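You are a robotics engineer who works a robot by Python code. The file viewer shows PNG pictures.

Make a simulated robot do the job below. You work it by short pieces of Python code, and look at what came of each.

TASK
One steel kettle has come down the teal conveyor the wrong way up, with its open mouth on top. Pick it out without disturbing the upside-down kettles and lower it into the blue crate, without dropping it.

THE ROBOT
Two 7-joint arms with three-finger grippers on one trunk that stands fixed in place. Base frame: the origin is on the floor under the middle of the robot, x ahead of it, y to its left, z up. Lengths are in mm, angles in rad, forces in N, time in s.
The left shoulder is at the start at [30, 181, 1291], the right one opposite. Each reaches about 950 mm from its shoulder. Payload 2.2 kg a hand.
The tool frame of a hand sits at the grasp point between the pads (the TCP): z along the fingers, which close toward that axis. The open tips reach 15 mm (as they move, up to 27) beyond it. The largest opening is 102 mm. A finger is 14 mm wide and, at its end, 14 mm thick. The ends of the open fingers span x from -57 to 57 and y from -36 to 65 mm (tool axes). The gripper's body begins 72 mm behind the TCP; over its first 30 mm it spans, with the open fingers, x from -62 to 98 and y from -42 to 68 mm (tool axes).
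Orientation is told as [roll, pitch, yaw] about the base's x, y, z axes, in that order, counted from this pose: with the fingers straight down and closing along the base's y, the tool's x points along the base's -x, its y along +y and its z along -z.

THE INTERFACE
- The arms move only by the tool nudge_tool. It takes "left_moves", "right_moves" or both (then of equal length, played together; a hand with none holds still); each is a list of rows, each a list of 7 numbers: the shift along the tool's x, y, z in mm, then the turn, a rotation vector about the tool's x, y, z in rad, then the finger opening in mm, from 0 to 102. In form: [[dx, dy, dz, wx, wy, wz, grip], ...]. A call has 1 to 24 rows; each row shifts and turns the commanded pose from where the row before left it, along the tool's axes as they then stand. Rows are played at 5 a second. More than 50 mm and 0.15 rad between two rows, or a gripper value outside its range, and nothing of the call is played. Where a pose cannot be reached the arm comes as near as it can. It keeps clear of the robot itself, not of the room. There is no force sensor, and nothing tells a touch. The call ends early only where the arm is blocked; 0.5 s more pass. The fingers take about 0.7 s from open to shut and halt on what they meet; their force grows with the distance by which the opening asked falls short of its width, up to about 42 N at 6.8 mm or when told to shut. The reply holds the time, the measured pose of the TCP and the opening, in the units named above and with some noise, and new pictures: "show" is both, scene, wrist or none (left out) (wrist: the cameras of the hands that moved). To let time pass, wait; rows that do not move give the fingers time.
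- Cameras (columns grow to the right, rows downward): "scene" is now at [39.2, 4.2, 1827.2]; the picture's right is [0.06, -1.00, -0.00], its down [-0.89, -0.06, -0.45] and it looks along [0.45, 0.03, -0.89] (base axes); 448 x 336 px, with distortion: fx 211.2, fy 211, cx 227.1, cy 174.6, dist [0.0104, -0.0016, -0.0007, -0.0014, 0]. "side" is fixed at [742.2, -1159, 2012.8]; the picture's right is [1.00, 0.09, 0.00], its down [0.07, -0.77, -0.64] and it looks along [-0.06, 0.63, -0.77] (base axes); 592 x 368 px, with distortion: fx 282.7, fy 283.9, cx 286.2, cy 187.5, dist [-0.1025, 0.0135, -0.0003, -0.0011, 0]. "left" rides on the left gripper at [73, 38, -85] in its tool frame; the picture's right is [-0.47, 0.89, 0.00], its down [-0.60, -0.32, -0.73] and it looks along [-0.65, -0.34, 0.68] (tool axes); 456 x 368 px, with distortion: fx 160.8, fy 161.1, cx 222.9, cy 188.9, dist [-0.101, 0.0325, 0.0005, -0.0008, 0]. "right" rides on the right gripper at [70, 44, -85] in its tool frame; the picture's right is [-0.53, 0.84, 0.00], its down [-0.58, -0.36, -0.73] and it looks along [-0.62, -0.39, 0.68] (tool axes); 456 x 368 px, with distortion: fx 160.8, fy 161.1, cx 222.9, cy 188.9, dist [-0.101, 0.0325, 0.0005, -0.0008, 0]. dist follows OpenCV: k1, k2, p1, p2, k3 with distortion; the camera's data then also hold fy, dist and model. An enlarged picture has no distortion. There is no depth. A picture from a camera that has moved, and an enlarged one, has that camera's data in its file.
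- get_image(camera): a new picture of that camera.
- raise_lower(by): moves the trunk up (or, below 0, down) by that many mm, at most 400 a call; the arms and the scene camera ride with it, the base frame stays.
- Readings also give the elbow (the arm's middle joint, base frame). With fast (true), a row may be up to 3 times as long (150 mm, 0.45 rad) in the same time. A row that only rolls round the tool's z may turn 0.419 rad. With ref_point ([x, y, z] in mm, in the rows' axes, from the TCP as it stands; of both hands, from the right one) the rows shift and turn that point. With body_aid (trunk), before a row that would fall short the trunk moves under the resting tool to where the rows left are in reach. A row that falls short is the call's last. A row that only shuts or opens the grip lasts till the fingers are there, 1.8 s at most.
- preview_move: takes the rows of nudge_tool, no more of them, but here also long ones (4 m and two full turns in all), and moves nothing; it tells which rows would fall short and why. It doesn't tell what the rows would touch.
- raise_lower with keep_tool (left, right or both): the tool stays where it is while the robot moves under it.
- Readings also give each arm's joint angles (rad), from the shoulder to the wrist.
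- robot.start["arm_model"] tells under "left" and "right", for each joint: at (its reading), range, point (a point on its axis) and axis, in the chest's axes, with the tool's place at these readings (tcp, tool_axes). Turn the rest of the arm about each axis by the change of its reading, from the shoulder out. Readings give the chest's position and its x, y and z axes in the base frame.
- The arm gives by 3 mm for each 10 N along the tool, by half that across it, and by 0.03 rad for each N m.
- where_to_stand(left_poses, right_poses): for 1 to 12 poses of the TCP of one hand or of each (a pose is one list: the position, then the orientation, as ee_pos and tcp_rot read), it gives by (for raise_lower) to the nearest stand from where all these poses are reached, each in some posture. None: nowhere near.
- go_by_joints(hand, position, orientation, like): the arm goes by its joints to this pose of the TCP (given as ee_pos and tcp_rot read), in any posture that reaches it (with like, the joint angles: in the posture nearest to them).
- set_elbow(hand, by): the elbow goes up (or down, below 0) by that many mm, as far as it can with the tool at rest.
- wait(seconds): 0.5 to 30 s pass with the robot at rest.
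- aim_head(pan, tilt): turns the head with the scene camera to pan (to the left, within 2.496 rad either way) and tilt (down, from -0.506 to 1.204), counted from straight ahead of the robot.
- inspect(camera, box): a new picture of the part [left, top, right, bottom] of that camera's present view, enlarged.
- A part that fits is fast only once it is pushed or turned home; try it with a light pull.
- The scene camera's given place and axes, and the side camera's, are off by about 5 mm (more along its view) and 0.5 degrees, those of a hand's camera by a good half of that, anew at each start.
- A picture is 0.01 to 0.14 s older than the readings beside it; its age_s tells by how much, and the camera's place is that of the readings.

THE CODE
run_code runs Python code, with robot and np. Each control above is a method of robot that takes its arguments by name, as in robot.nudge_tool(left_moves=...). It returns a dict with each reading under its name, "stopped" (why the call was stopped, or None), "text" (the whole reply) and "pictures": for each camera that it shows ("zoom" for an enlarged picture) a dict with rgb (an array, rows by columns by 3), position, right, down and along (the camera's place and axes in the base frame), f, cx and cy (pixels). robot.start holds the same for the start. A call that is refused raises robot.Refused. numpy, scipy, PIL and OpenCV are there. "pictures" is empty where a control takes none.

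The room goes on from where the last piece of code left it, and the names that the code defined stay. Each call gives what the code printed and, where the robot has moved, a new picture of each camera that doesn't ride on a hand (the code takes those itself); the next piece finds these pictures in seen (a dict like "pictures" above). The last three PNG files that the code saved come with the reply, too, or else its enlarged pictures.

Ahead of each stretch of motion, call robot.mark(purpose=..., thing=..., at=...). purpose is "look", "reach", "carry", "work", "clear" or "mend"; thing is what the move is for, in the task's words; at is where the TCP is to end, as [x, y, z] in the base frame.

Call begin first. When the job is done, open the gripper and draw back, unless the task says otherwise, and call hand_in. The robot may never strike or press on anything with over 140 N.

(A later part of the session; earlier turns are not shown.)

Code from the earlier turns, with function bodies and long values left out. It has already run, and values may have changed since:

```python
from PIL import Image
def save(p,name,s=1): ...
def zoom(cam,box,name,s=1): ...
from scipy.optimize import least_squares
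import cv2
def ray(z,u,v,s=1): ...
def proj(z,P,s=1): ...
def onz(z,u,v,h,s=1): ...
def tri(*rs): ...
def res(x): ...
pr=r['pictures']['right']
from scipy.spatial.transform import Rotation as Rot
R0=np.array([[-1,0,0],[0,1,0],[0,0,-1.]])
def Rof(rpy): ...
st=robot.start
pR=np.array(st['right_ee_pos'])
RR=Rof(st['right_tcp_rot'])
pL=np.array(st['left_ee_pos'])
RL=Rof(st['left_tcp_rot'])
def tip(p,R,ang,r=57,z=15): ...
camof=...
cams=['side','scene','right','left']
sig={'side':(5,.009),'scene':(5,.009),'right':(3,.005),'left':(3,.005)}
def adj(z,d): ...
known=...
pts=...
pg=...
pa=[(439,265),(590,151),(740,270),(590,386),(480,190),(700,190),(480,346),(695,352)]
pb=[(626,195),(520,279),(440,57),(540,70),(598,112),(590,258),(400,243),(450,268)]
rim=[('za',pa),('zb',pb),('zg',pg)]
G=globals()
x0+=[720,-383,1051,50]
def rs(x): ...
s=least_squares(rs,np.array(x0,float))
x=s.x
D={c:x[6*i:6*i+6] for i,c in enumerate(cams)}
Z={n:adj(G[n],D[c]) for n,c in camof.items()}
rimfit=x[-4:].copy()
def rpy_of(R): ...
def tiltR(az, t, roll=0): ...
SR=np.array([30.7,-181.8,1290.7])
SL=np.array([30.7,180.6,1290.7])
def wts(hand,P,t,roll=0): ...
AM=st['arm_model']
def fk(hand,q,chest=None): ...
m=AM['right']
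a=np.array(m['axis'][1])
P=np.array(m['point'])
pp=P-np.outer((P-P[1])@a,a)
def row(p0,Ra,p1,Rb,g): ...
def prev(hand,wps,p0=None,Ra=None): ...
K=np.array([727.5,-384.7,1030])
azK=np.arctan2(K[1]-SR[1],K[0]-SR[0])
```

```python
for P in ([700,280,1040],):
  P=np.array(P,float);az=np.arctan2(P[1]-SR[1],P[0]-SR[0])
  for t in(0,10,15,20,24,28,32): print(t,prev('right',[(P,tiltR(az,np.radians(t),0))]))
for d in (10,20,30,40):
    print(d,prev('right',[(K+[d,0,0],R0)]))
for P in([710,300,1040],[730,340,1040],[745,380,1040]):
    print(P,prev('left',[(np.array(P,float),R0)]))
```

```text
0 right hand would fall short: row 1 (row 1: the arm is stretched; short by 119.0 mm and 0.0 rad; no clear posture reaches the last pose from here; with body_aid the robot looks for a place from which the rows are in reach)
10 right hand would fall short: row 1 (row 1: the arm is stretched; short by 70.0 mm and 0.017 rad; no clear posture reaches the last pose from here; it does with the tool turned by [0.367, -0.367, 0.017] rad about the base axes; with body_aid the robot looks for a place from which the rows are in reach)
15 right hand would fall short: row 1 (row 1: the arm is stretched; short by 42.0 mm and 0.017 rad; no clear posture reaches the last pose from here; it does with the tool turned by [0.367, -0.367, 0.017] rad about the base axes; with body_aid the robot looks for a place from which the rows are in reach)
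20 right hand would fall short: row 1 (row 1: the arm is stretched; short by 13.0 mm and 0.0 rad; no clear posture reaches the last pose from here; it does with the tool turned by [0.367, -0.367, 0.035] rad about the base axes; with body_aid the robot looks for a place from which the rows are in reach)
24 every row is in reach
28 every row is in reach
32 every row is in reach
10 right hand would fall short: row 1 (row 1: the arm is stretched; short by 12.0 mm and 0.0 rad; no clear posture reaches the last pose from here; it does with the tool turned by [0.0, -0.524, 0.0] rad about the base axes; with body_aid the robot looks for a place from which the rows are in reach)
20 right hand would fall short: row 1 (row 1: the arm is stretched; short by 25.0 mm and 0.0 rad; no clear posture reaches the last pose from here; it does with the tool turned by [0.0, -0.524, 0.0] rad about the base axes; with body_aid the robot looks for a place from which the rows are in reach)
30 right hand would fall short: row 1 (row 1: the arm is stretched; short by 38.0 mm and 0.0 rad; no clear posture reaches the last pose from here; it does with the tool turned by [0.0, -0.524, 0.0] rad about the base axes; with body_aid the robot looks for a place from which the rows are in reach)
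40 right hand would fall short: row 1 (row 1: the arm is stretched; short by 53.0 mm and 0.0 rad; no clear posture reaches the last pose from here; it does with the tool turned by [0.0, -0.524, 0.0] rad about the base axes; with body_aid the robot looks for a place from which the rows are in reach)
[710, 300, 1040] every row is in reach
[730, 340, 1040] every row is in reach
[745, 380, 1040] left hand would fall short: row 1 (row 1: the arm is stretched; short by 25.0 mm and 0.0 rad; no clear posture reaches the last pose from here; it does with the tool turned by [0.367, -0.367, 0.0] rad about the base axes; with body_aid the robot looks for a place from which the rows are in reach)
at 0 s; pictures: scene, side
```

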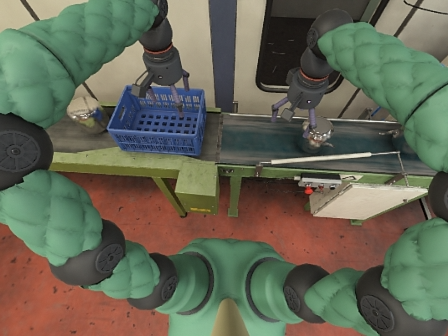

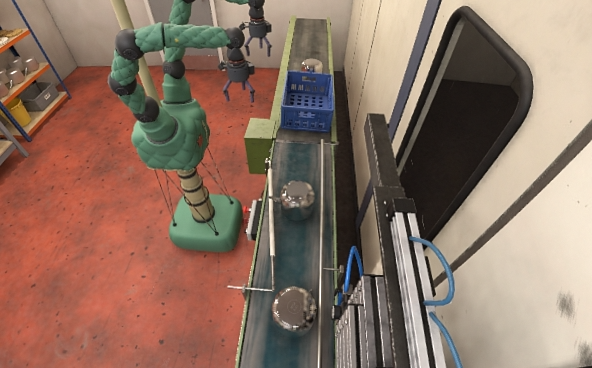

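```python
def zoomA(cam,box,name,s=2):
    z=robot.inspect(camera=cam,box=box)['pictures']['zoom'];save(z,name,s);return adj(z,D[cam])
zm=zoomA('side',[255,132,345,200],'a.png')
zn=zoomA('scene',[205,105,300,180],'b.png')
zo=zoomA('right',[215,35,345,160],'c.png')
```

```text
at 0 s; pictures: a.png, b.png, c.png
```

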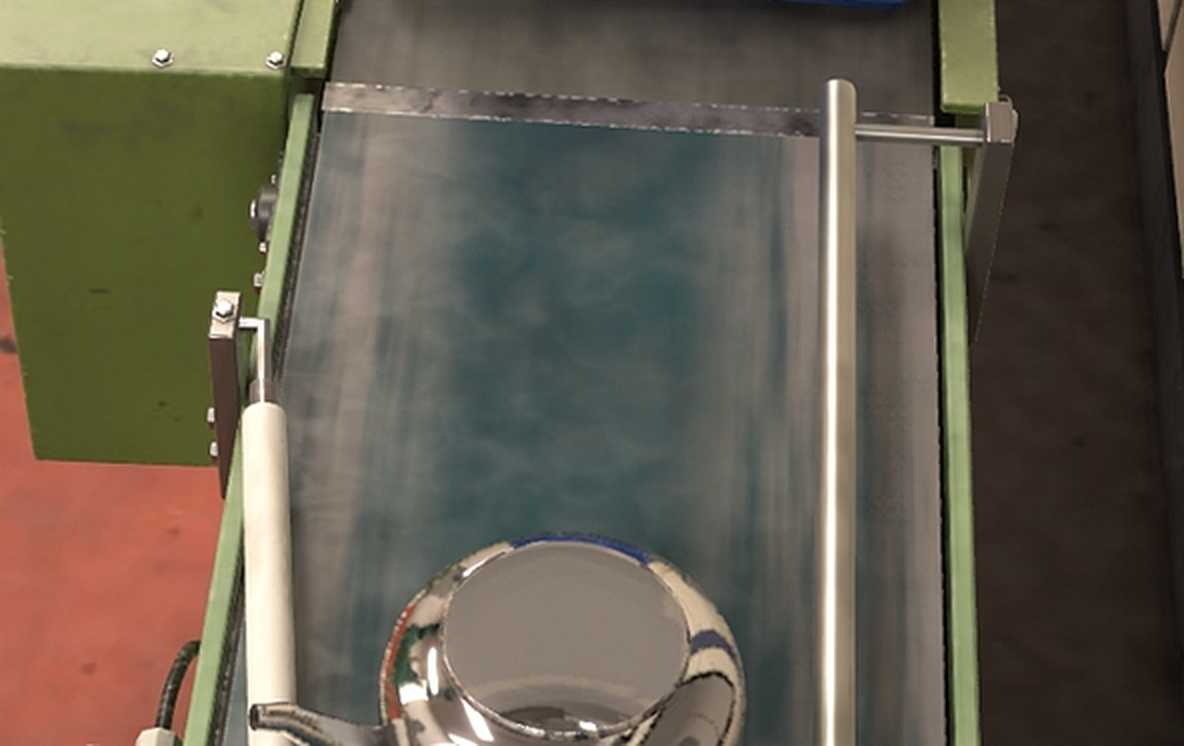

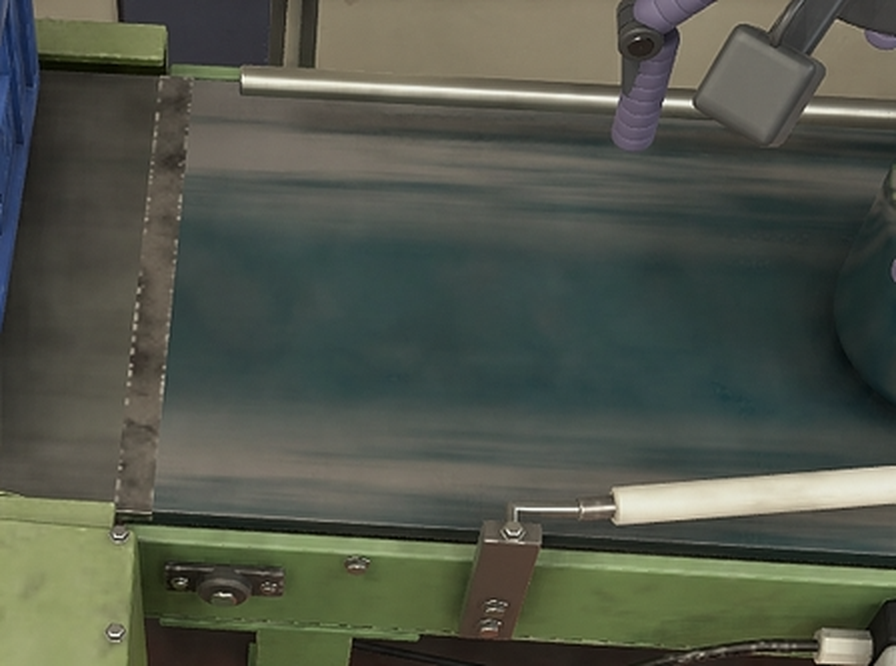

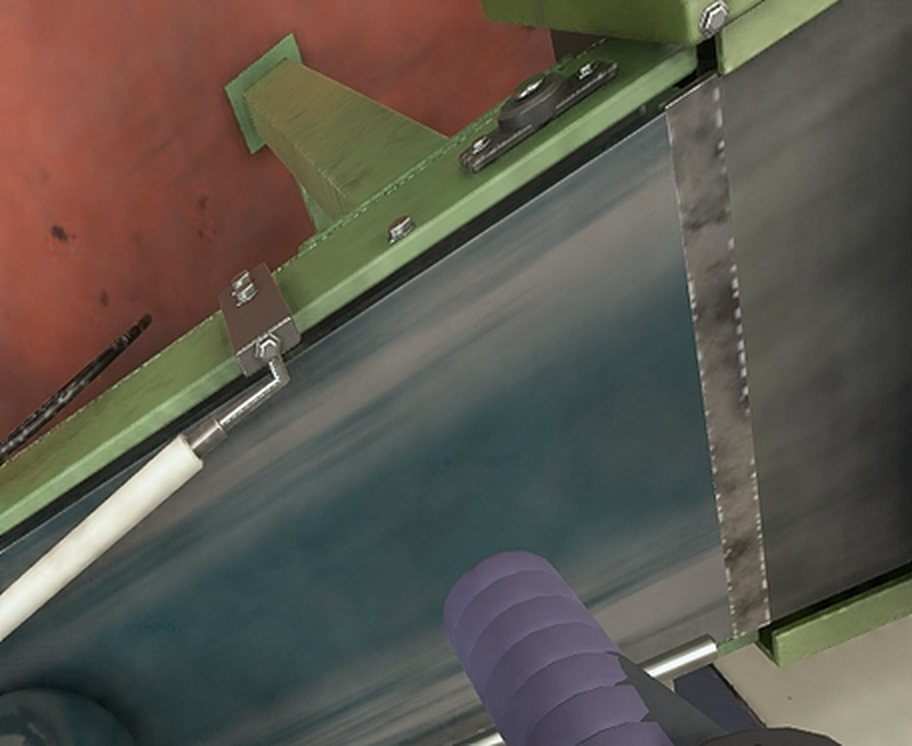

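```python
def T3(name,*obs):
    P,e=tri(*[ray(z,u,v,2) for z,u,v in obs]);print(name,P.round(1),np.round(e,1));return P
T3('strip near teal',(zm,323,110),(zn,152,514),(zo,666,109))
T3('strip near grey',(zm,326,83),(zn,116,512),(zo,718,77))
T3('strip far teal',(zn,191,80),(zo,735,637))
T3('far rail end',(zm,838,88),(zn,241,81),(zo,713,646))
T3('white end',(zm,263,410),(zn,615,505),(zo,190,450))
T3('post bolt',(zm,224,308),(zn,512,531),(zo,266,347))
T3('bolt2',(zm,276,59),(zn,119,533),(zo,712,17))
k=T3('knuckle -30 cap',(Z['zh'],424,501),(Z['zj'],610,573));print(RR.T@(k-pR))
for nm,uv in(('-30',(461,613)),('210',(742,627)),('kn210',(744,507)),('kn-30',(420,492)),('brk',(745,579))):
    o,d=ray(Z['zh'],*uv,2);yy=pR[1]-(29 if nm[:2]!='kn' else 32);P=o+d*(yy-o[1])/d[1];print(nm,RR.T@(P-pR))
# overlay of kettle model
from PIL import ImageDraw
def circ(c,r,z,n=72): 
    t=np.linspace(0,2*np.pi,n);return np.stack([c[0]+r*np.cos(t),c[1]+r*np.sin(t),np.full(n,z)],1)
def over(z,curves,name,s=2):
    im=Image.fromarray(z['rgb']);im=im.resize((im.width*s,im.height*s),Image.LANCZOS);d=ImageDraw.Draw(im)
    for C,col in curves: d.line([tuple(p) for p in proj(z,C,s)],fill=col,width=1)
    im.save(name)
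c=rimfit
cur=[(circ(c,49.5,1047.2),'lime'),(circ(c,74,1015),'yellow'),(circ(c,74,920),'red'),(circ(c,62,905),'cyan')]
over(Z['za'],cur,'a.png');over(Z['zb'],cur,'b.png');over(Z['zg'],cur,'c.png')
```

```text
strip near teal [573.3  83.1 897.2] [0.1 1.1 1. ]
strip near grey [573.  103.9 898.3] [0.4 1.5 1.9]
strip far teal [900.2  85.3 894.8] [1.2 1.2]
far rail end [840.7  50.  961.2] [1.1 1.4 0.4]
white end [ 573.7 -173.4  937. ] [0.9 0.6 0.7]
post bolt [ 548.3 -116.1  945.5] [0.6 0.6 0.8]
bolt2 [546.8  97.8 917.9] [0.3 0.3 0.7]
knuckle -30 cap [ 413.8 -184.7 1391. ] [0.1 0.1]
[ 56.815 -28.16  -27.754]
-30 [ 50.767 -29.066  15.665]
210 [-49.965 -28.965  15.262]
kn210 [-55.725 -31.91  -34.185]
kn-30 [ 56.387 -32.023 -33.56 ]
brk [-52.819 -28.943  -4.18 ]
at 0 s; pictures: a.png, b.png, c.png
```

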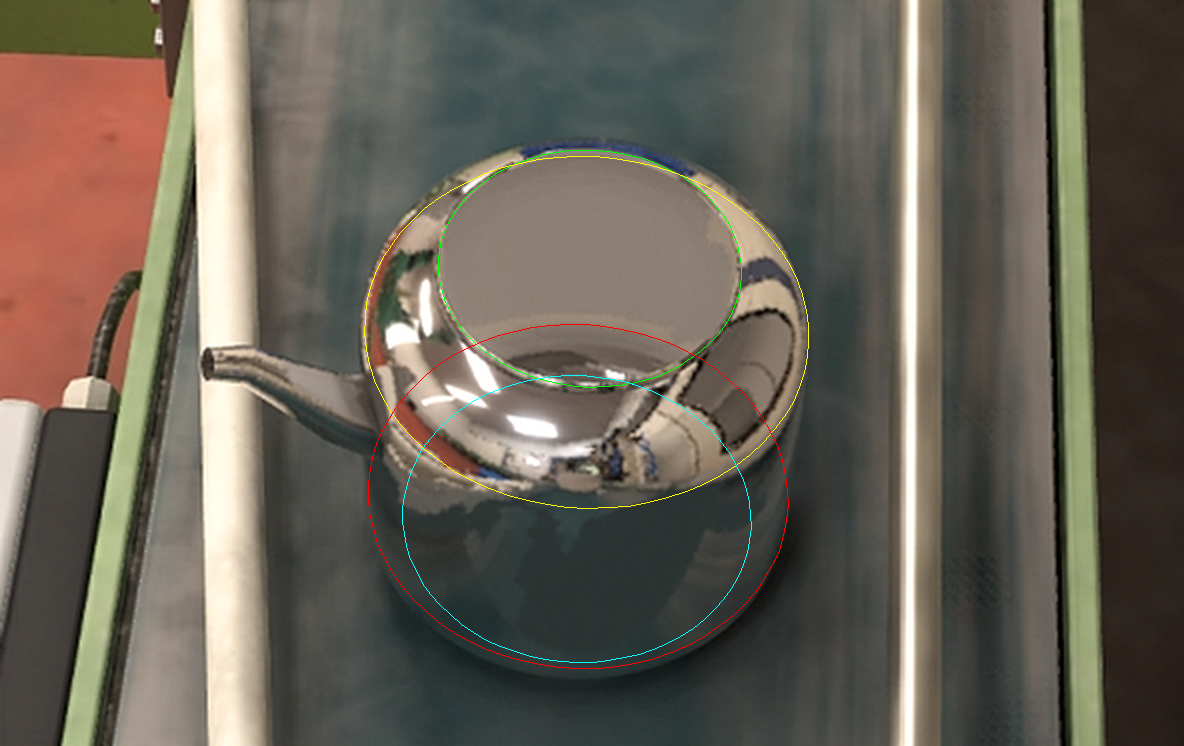

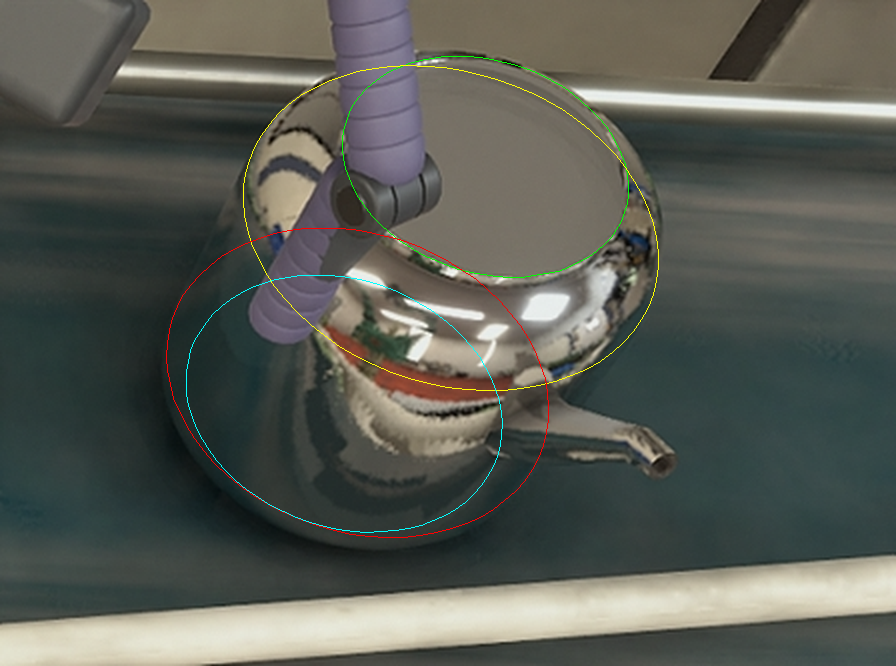

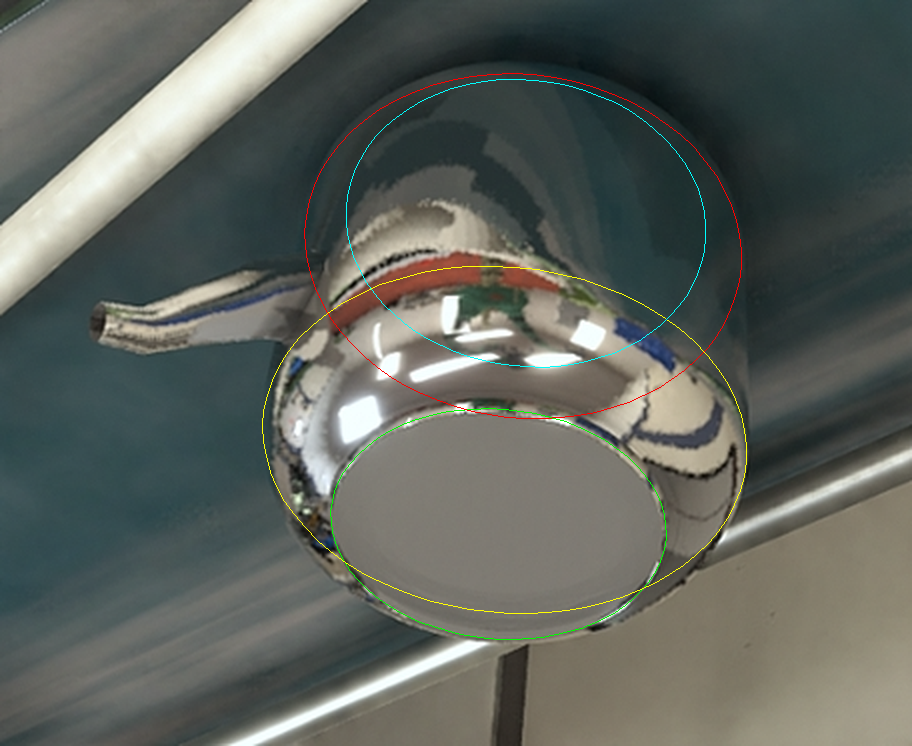

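```python
from scipy.spatial.transform import Slerp
from math import comb
cmd={'right':[pR.copy(),R0.copy(),100.],'left':[pL.copy(),R0.copy(),100.]}
def ease(n,a=0.3,b=0.35):
    t=(np.arange(n)+.5)/n;v=np.minimum(1,np.minimum(np.sin(np.minimum(t/a,1)*np.pi/2) if a else 1,np.sin(np.minimum((1-t)/b,1)*np.pi/2) if b else 1))*np.ones(n)
    return np.cumsum(v)/v.sum()
def bez(C,n=400):
    C=np.array(C,float);k=len(C)-1;t=np.linspace(0,1,n)[:,None]
    return sum(comb(k,i)*t**i*(1-t)**(k-i)*C[i] for i in range(k+1))
def along(curve,Ra,Rb,ga,gb,n,rspan=(0,1),gspan=(0,1),a=.3,b=.35):
    L=np.r_[0,np.cumsum(np.linalg.norm(np.diff(curve,axis=0),axis=1))];out=[]
    sl=Slerp([0,1],Rot.from_matrix([Ra,Rb]))
    for s_ in ease(n,a,b):
        p=np.array([np.interp(s_*L[-1],L,curve[:,i]) for i in range(3)])
        f=float(np.clip((s_-rspan[0])/(rspan[1]-rspan[0]),0,1));g=float(np.clip((s_-gspan[0])/(gspan[1]-gspan[0]),0,1))
        out.append((p,sl(f).as_matrix(),ga+(gb-ga)*g))
    return out
def mkrows(hand,wps):
    p,R,_=cmd[hand];rows=[]
    for q,S,g in wps: rows.append(row(p,R,q,S,g));p,R=q,S
    return rows
def rep(r):
    print('t',r['clock'],'stopped',r['stopped'],'chest',r['chest position'])
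    for h in('right','left'):
        p=np.array(r[h+'_ee_pos']);R=Rof(r[h+'_tcp_rot'])
        print(h,p,'err',(p-cmd[h][0]).round(1),Rot.from_matrix(R@cmd[h][1].T).as_rotvec().round(3),'w',r[h+'_width'],'q',r[h+'_joint angles'],'elb',r[h+'_elbow'])
def play(show='wrist',dry=False,**W):
    A={h+'_moves':mkrows(h,w) for h,w in W.items()}
    for k,v in A.items():
        v=np.array(v);print(k,len(v),'max step',np.linalg.norm(v[:,:3],axis=1).max().round(1),np.linalg.norm(v[:,3:6],axis=1).max().round(3))
    pv=robot.preview_move(**A)['text'];print(pv)
    if dry or 'every row is in reach' not in pv: return None
    r=robot.nudge_tool(show=show,**A)
    for h,w in W.items(): cmd[h]=[w[-1][0].copy(),w[-1][1].copy(),w[-1][2]]
    rep(r);return r
Kc=np.array([727.5,-384.7,1047.0])
Rpick=tiltR(azK,np.radians(5),np.radians(-10))
hov=Kc-Rpick[:,2]*70
w=along(bez([pR,pR+[150,-135,-60],hov-Rpick[:,2]*110,hov]),R0,Rpick,100,42,13,rspan=(0,.85),gspan=(0.1,.8))
robot.mark(purpose='reach',thing='steel kettle with its open mouth on top',at=Kc.tolist())
r=play(right=w)
if r: save(r['pictures']['right'],'a.png',2)
```

```text
right_moves 13 max step 44.3 0.023
every row is in reach
t 3.9 stopped None chest [5.2, -1.6, 1288.7]
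right [ 718.4 -382.9 1118.6] err [-3.2  0.1  1.9] [0.001 0.002 0.004] w 39.7 q [0.241, 0.946, 0.206, 0.609, -0.363, 1.222, 0.012] elb [357.3, -306.7, 1404.7]
left [ 494.2  189.8 1390. ] err [ 0.6 -0.7  0.5] [-0.001  0.001  0.001] w 99.8 q [-0.225, 0.216, 0.045, 1.532, -0.344, 1.435, 0.284] elb [152.6, 275.8, 1633.7]
at 4 s; pictures: scene, side, a.png
```

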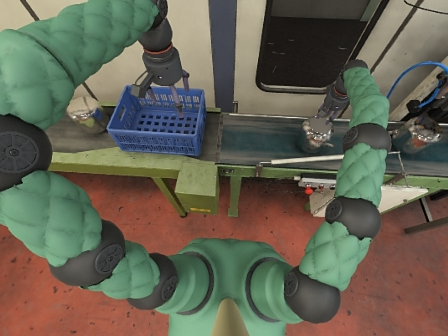

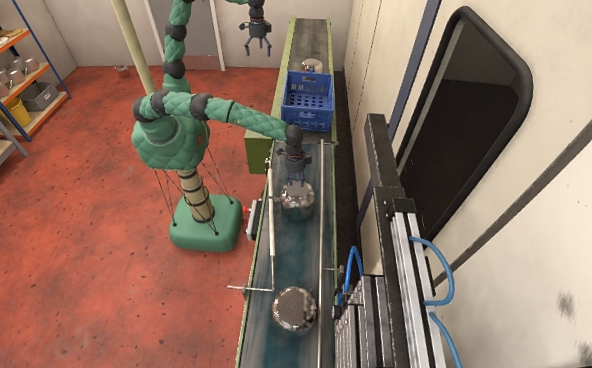

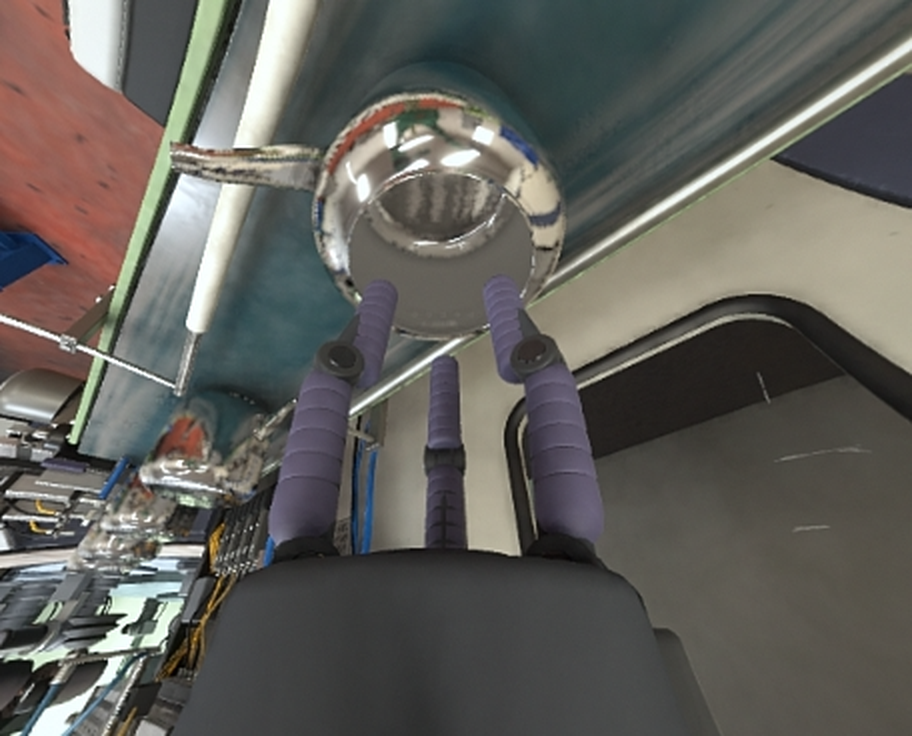

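```python
zp=robot.inspect(camera='right',box=[150,40,295,185])['pictures']['zoom']
# hand-camera correction carried in the tool frame
dR_tool=np.r_[RR.T@D['right'][:3],RR.T@D['right'][3:]];dL_tool=np.r_[RL.T@D['left'][:3],RL.T@D['left'][3:]]
def adjH(z,R,d): return adj(z,np.r_[R@d[:3],R@d[3:]])
zpA=adjH(zp,Rof(r['right_tcp_rot']),dR_tool)
over(zpA,[(circ(rimfit,49.5,1047.2),'lime')],'a.png')
print(zp['position'])
zq=zoomA('side',[268,140,326,226],'b.png')
```

```text
[ 652.3 -324.8 1196.2]
at 4 s; pictures: a.png, b.png
```

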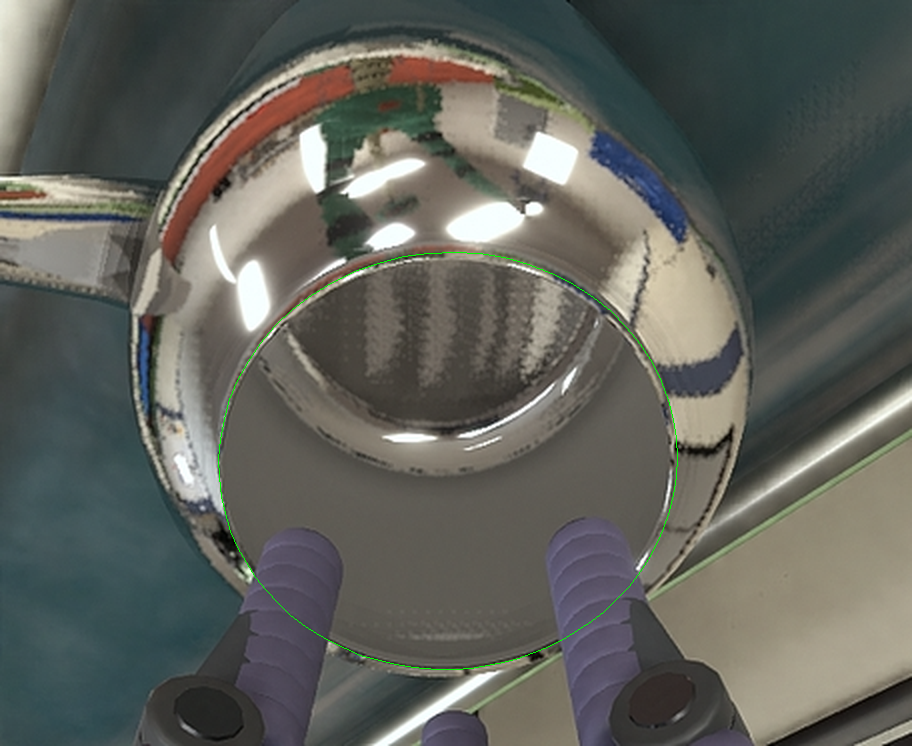

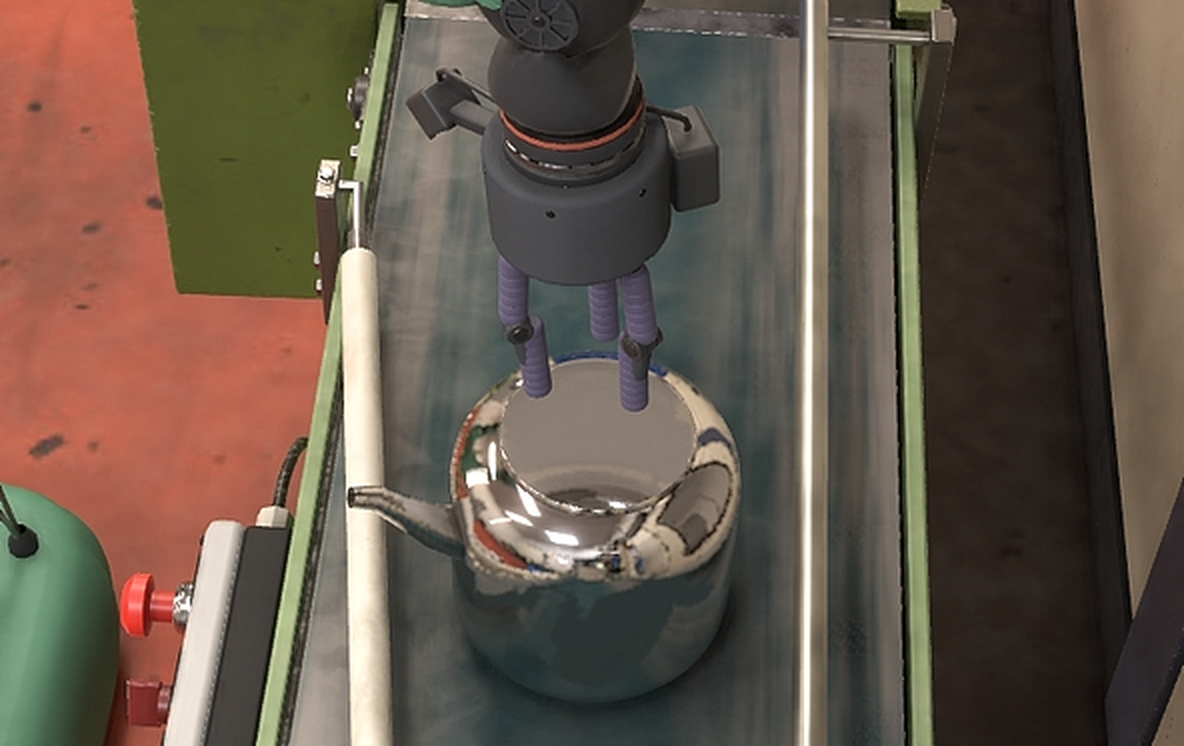

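```python
tgt=Kc+np.array([2.5,0,-2.5])
w=along(bez([cmd['right'][0],tgt]),Rpick,Rpick,42,50,5,gspan=(0.6,1),a=.25,b=.6)
w+=[(tgt,Rpick,g) for g in(60,68,76,86,96,96)]
r=play(right=w)
if r:
    save(r['pictures']['right'],'a.png',2);zq=zoomA('side',[268,150,326,226],'b.png')
```

```text
right_moves 11 max step 20.7 0.0
every row is in reach
t 11.7 stopped None chest [5.2, -1.8, 1288.7]
right [ 727.5 -384.6 1049.9] err [-2.5  0.1  5.4] [0.002 0.    0.   ] w 94.9 q [0.274, 1.086, 0.19, 0.539, -0.365, 1.157, 0.005] elb [373.1, -307.4, 1359.5]
left [ 494.2  189.8 1390. ] err [ 0.6 -0.7  0.5] [-0.001  0.001  0.001] w 99.8 q [-0.223, 0.216, 0.045, 1.532, -0.344, 1.435, 0.284] elb [152.6, 275.8, 1633.7]
at 12 s; pictures: scene, side, a.png, b.png
```

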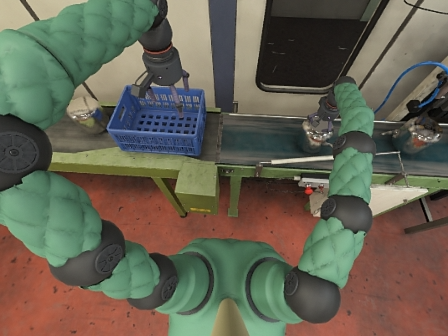

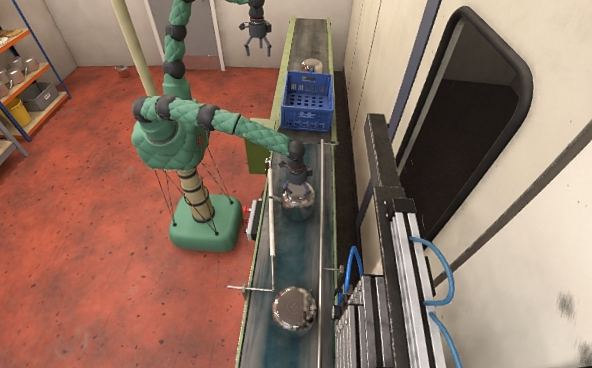

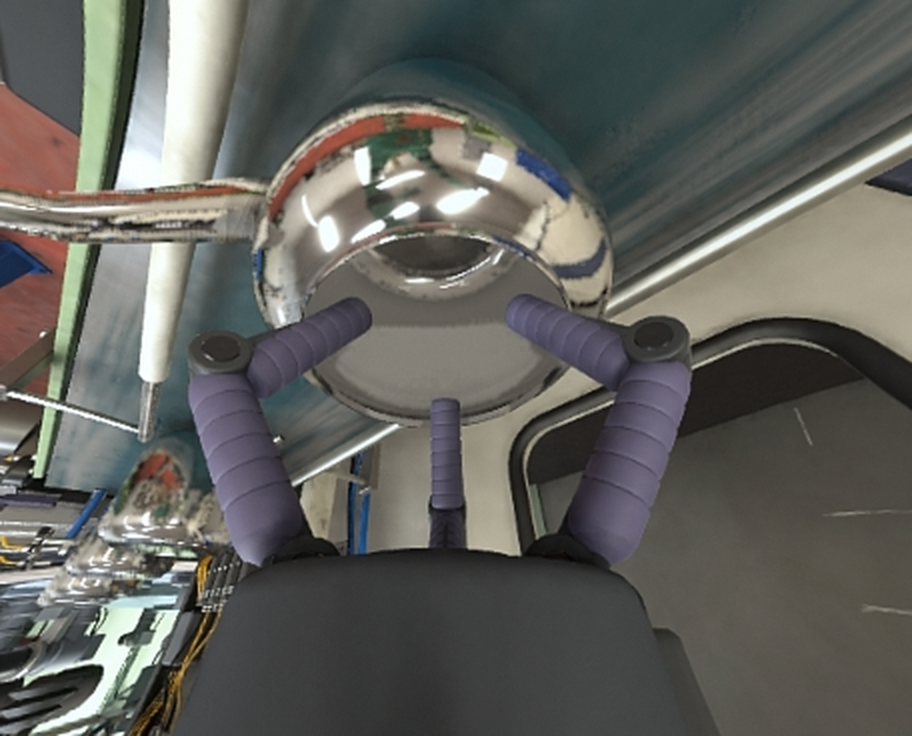

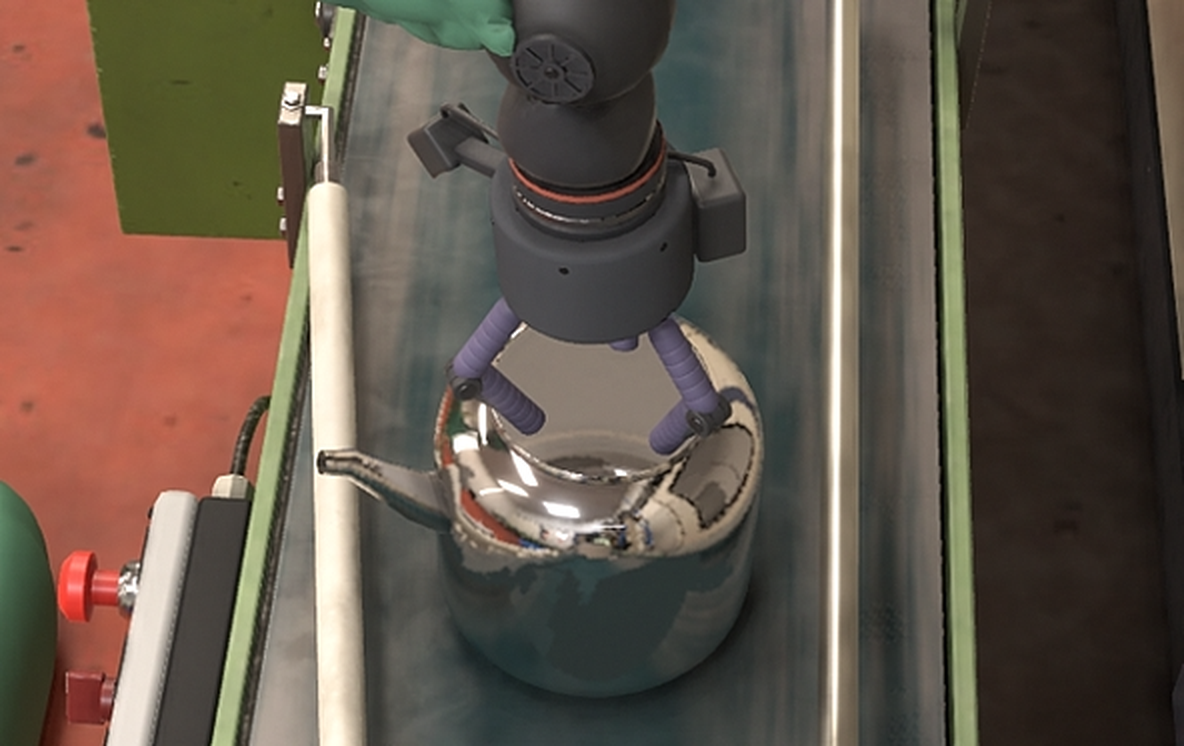

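```python
Rnow=Rof(r['right_tcp_rot']);pnow=np.array(r['right_ee_pos'])
zp=robot.inspect(camera='right',box=[90,90,350,290])['pictures']['zoom']
zpA=adjH(zp,Rnow,dR_tool)
over(zpA,[(circ(rimfit,49.5,1047.2),'lime')],'a.png')
over(zq,[(circ(rimfit,49.5,1047.2),'lime')],'b.png')
# knuckle caps in hand camera at 3 openings -> intersect with finger side plane
def undist_ray(u,v):
    Km=np.array([[160.8,0,222.9],[0,161.1,188.9],[0,0,1]]);x_=cv2.undistortPoints(np.array([[[(u+.5)/2-.5,(v+.5)/2-.5]]]),Km,np.array([-0.101,0.0325,0.0005,-0.0008,0]))[0,0]
    rt,dn,al=[RR.T@pr[k] for k in('right','down','along')];return RR.T@(pr['position']-pR),al+rt*x_[0]+dn*x_[1]
for w_,uv90,uv30 in((99.6,(668,341),(204,350)),(39.7,(533,352),(340,357)),(94.9,(655,334),(220,347))):
    for ang,uv,sg in((90,uv90,-1),(-30,uv30,1)):
        o,d=undist_ray(*uv);er=np.array([np.cos(np.radians(ang)),np.sin(np.radians(ang)),0]);et=sg*np.cross([0,0,1],er)
        P=o+d*(9-o@et)/(d@et);print(w_,ang,'r',round(P@er,1),'z',round(P[2],1))
```

```text
99.6 90 r 62.5 z -34.0
99.6 -30 r 65.7 z -34.2
39.7 90 r 33.6 z -20.9
39.7 -30 r 37.1 z -22.6
94.9 90 r 61.2 z -30.8
94.9 -30 r 63.3 z -32.0
at 12 s; pictures: a.png, b.png
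```

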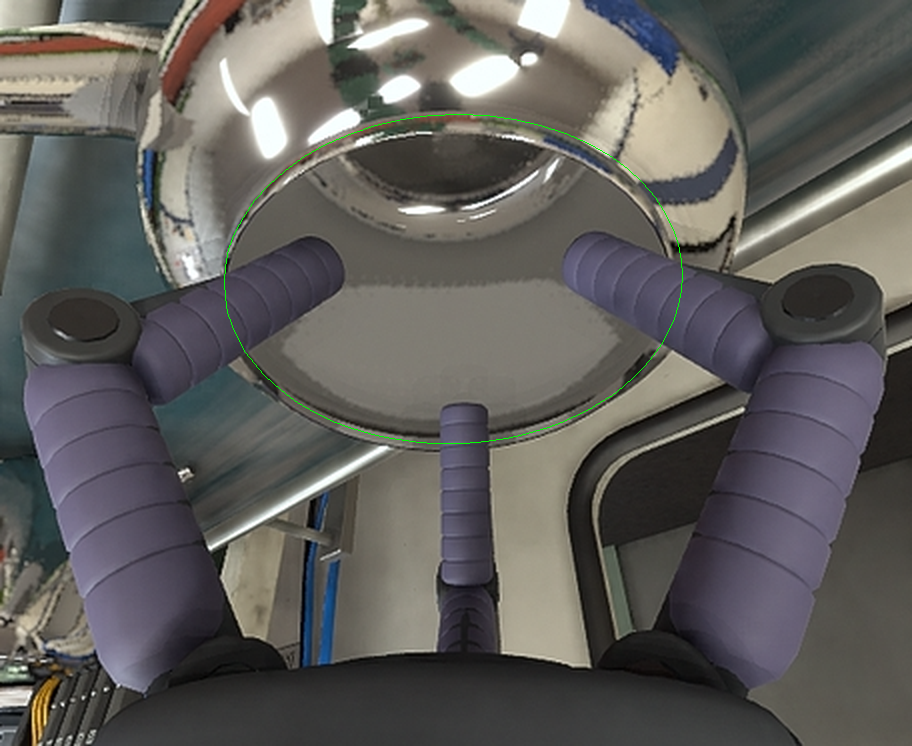

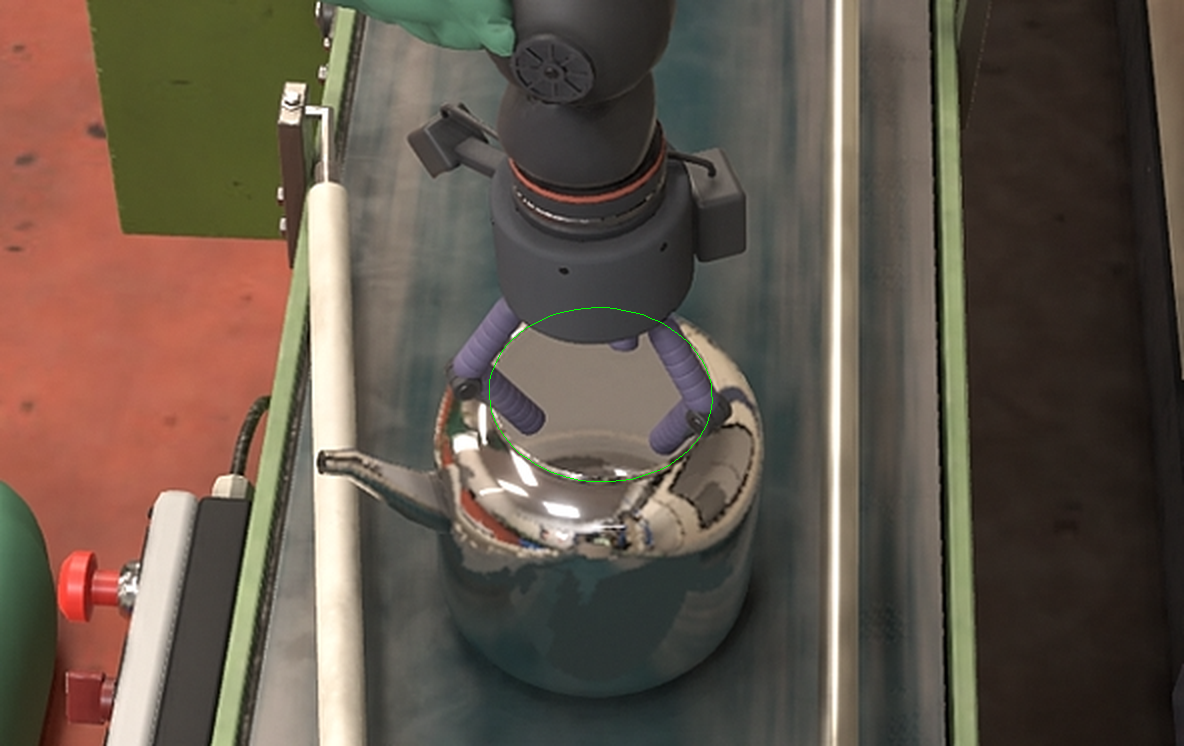

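```python
Kc=np.array([727.7,-384.9,1048.5])
tgt=Kc+Rpick[:,2]*46+np.array([2.5,0,-2.0])
p0=cmd['right'][0]
w=[(p0,Rpick,30.)]+along(bez([p0,tgt]),Rpick,Rpick,30,30,5,a=.4,b=.5)
w+=[(tgt,Rpick,g) for g in(44,56,65,72,72)]
robot.mark(purpose='mend',thing='steel kettle: deeper grip inside its mouth',at=tgt.round().tolist())
r=play(right=w)
if r:
    save(r['pictures']['right'],'a.png',2);zq=zoomA('side',[268,150,326,226],'b.png')
```

```text
right_moves 11 max step 12.9 0.0
every row is in reach
t 25.9 stopped None chest [5.7, -1.8, 1288.7]
right [ 731.9 -385.1 1001.4] err [-2.1  0.9  0.7] [0.001 0.004 0.003] w 57.5 q [0.295, 1.204, 0.157, 0.475, -0.365, 1.131, -0.01] elb [379.0, -303.3, 1321.5]
left [ 494.4  189.6 1390. ] err [ 0.8 -0.9  0.5] [-0.001  0.001  0.001] w 99.8 q [-0.225, 0.216, 0.045, 1.532, -0.344, 1.435, 0.286] elb [152.6, 275.8, 1633.7]
at 27 s; pictures: scene, side, a.png, b.png
```

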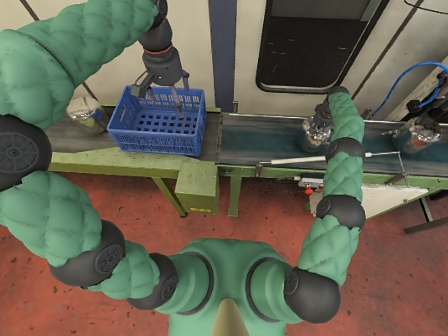

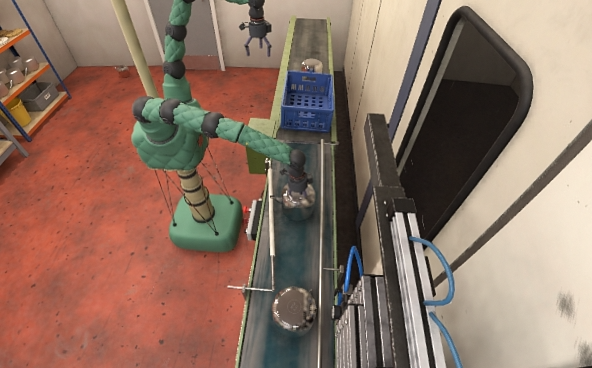

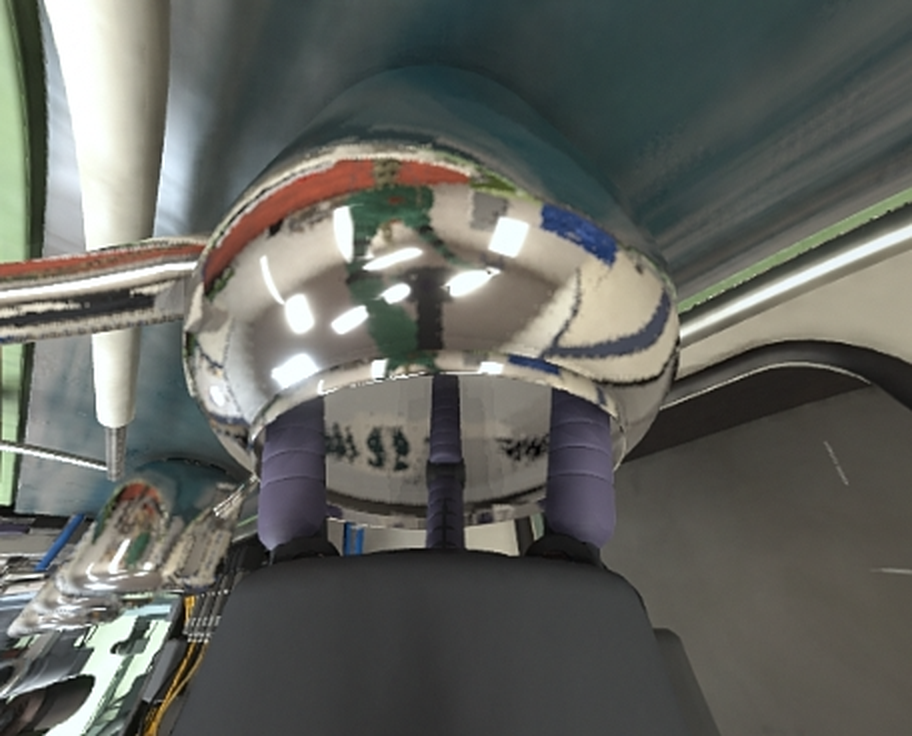

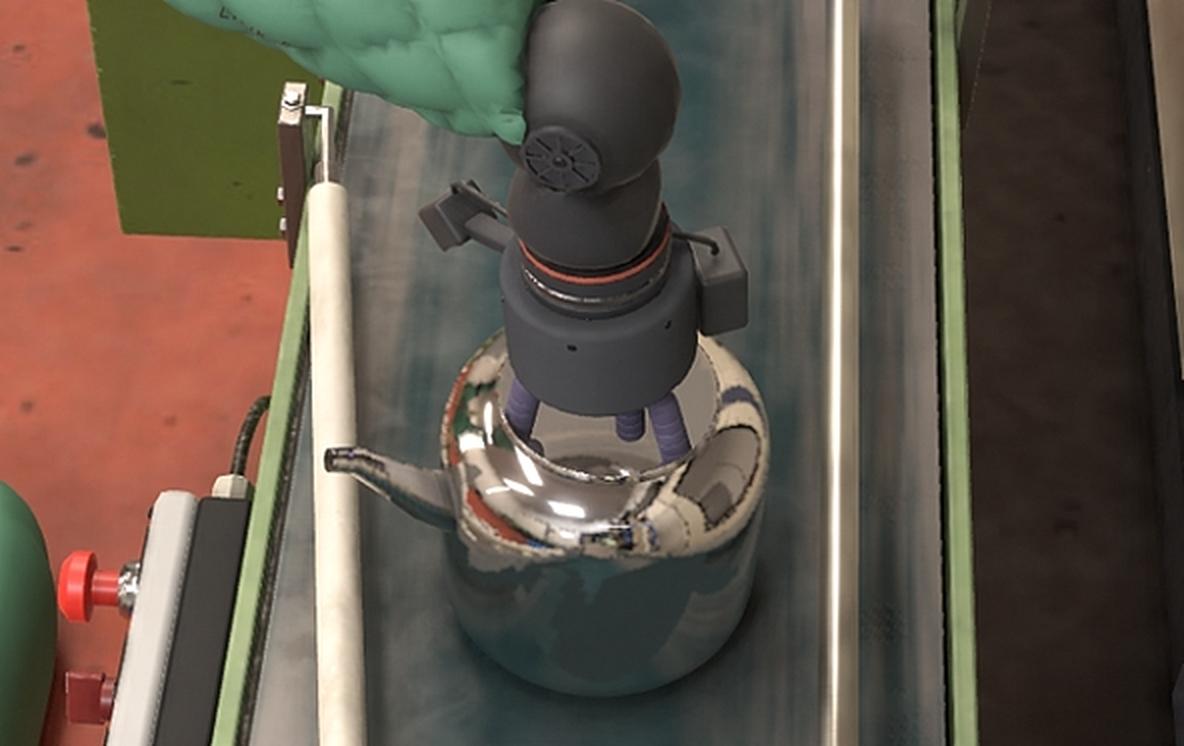

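```python
pGr=np.array(r['right_ee_pos']);cGr=cmd['right'][0].copy();imGr=r['pictures']['right']['rgb'].copy()
Mid=np.array([705.,-30.])
robot.mark(purpose='carry',thing='steel kettle, to the free end of the belt where the left hand can reach it',at=[709,-29,1002])
p0=cmd['right'][0]
w=along(bez([p0,p0+[0,0,30],p0+[-3,6,55]]),Rpick,Rpick,72,72,6,a=.5,b=.4)
r=play(right=w)
if r:
    save(r['pictures']['right'],'a.png',2);zq=zoomA('side',[268,140,326,226],'b.png')
```

```text
right_moves 6 max step 13.6 0.0
every row is in reach
t 28.3 stopped None chest [5.7, -1.8, 1288.7]
right [ 729.4 -380.1 1054.4] err [-1.6 -0.1 -1.3] [ 0.001 -0.001  0.003] w 57.5 q [0.264, 1.084, 0.18, 0.545, -0.367, 1.169, 0.01] elb [370.9, -302.7, 1361.3]
left [ 494.4  189.6 1390. ] err [ 0.8 -0.9  0.5] [-0.001  0.001  0.001] w 99.8 q [-0.225, 0.216, 0.045, 1.532, -0.344, 1.435, 0.286] elb [152.6, 275.8, 1633.7]
at 29 s; pictures: scene, side, a.png, b.png
```

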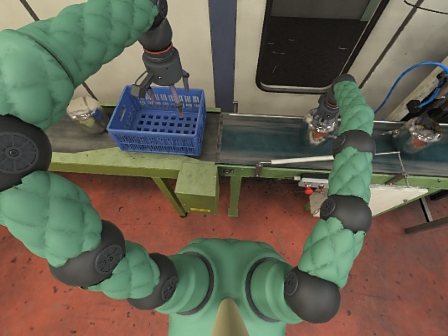

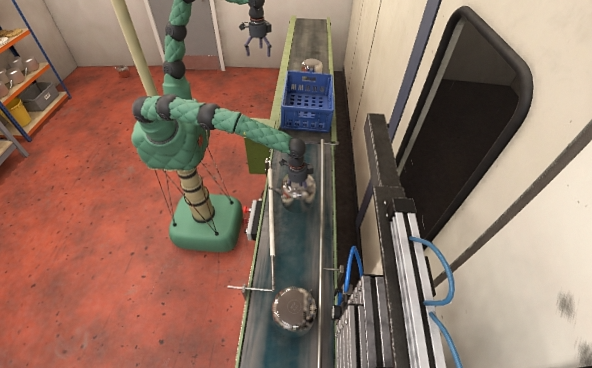

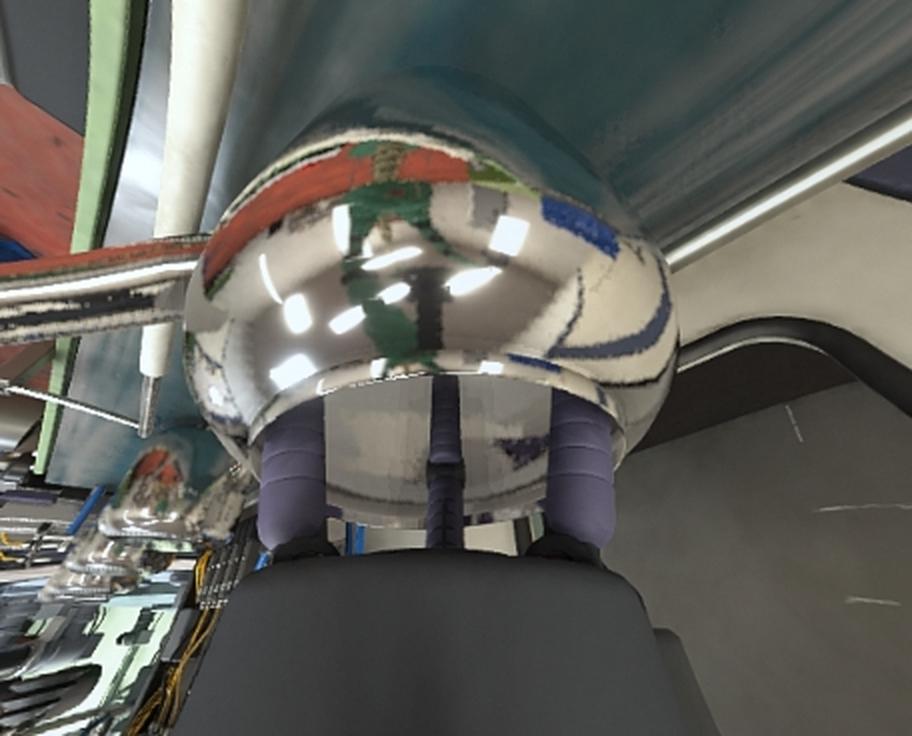

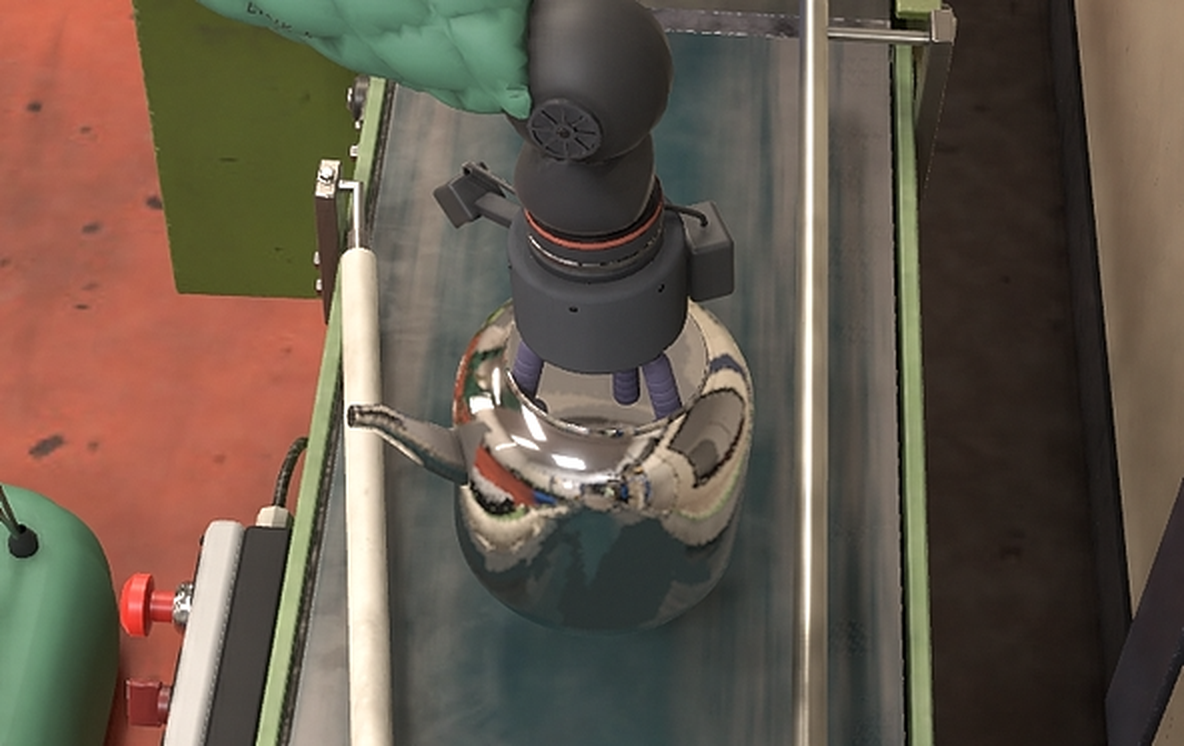

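```python
Rmid=Rot.from_euler('z',np.radians(32)).as_matrix()@Rpick
cm=np.r_[Mid+46*Rmid[:2,2]+[1.5,0],cGr[2]]
p0=cmd['right'][0]
curve=bez([p0,p0+[-5,90,20],[cm[0],cm[1]-40,1085],[cm[0],cm[1],1075],cm+[0,0,12]])
w=along(curve,Rpick,Rmid,72,72,15,rspan=(0,.85),a=.3,b=.55)
w+=[(cm+[0,0,dz],Rmid,72.) for dz in(7,3,0)]
r=play(right=w)
if r:
    save(r['pictures']['right'],'a.png',2);zq=zoomA('side',[262,110,332,190],'b.png')
```

```text
right_moves 18 max step 37.1 0.063
every row is in reach
t 34.7 stopped None chest [5.2, 1.5, 1289.1]
right [ 708.   -27.6 1002.9] err [-2.4  1.3  2.2] [-0.001  0.001 -0.002] w 57.5 q [-0.182, 1.124, 0.354, 0.696, -0.412, 0.977, 0.019] elb [382.4, -138.9, 1370.6]
left [ 496.   191.7 1390.4] err [2.4 1.2 0.9] [-0.001  0.001 -0.001] w 99.8 q [-0.225, 0.216, 0.045, 1.532, -0.344, 1.435, 0.286] elb [152.6, 275.8, 1633.7]
at 35 s; pictures: scene, side, a.png, b.png
```

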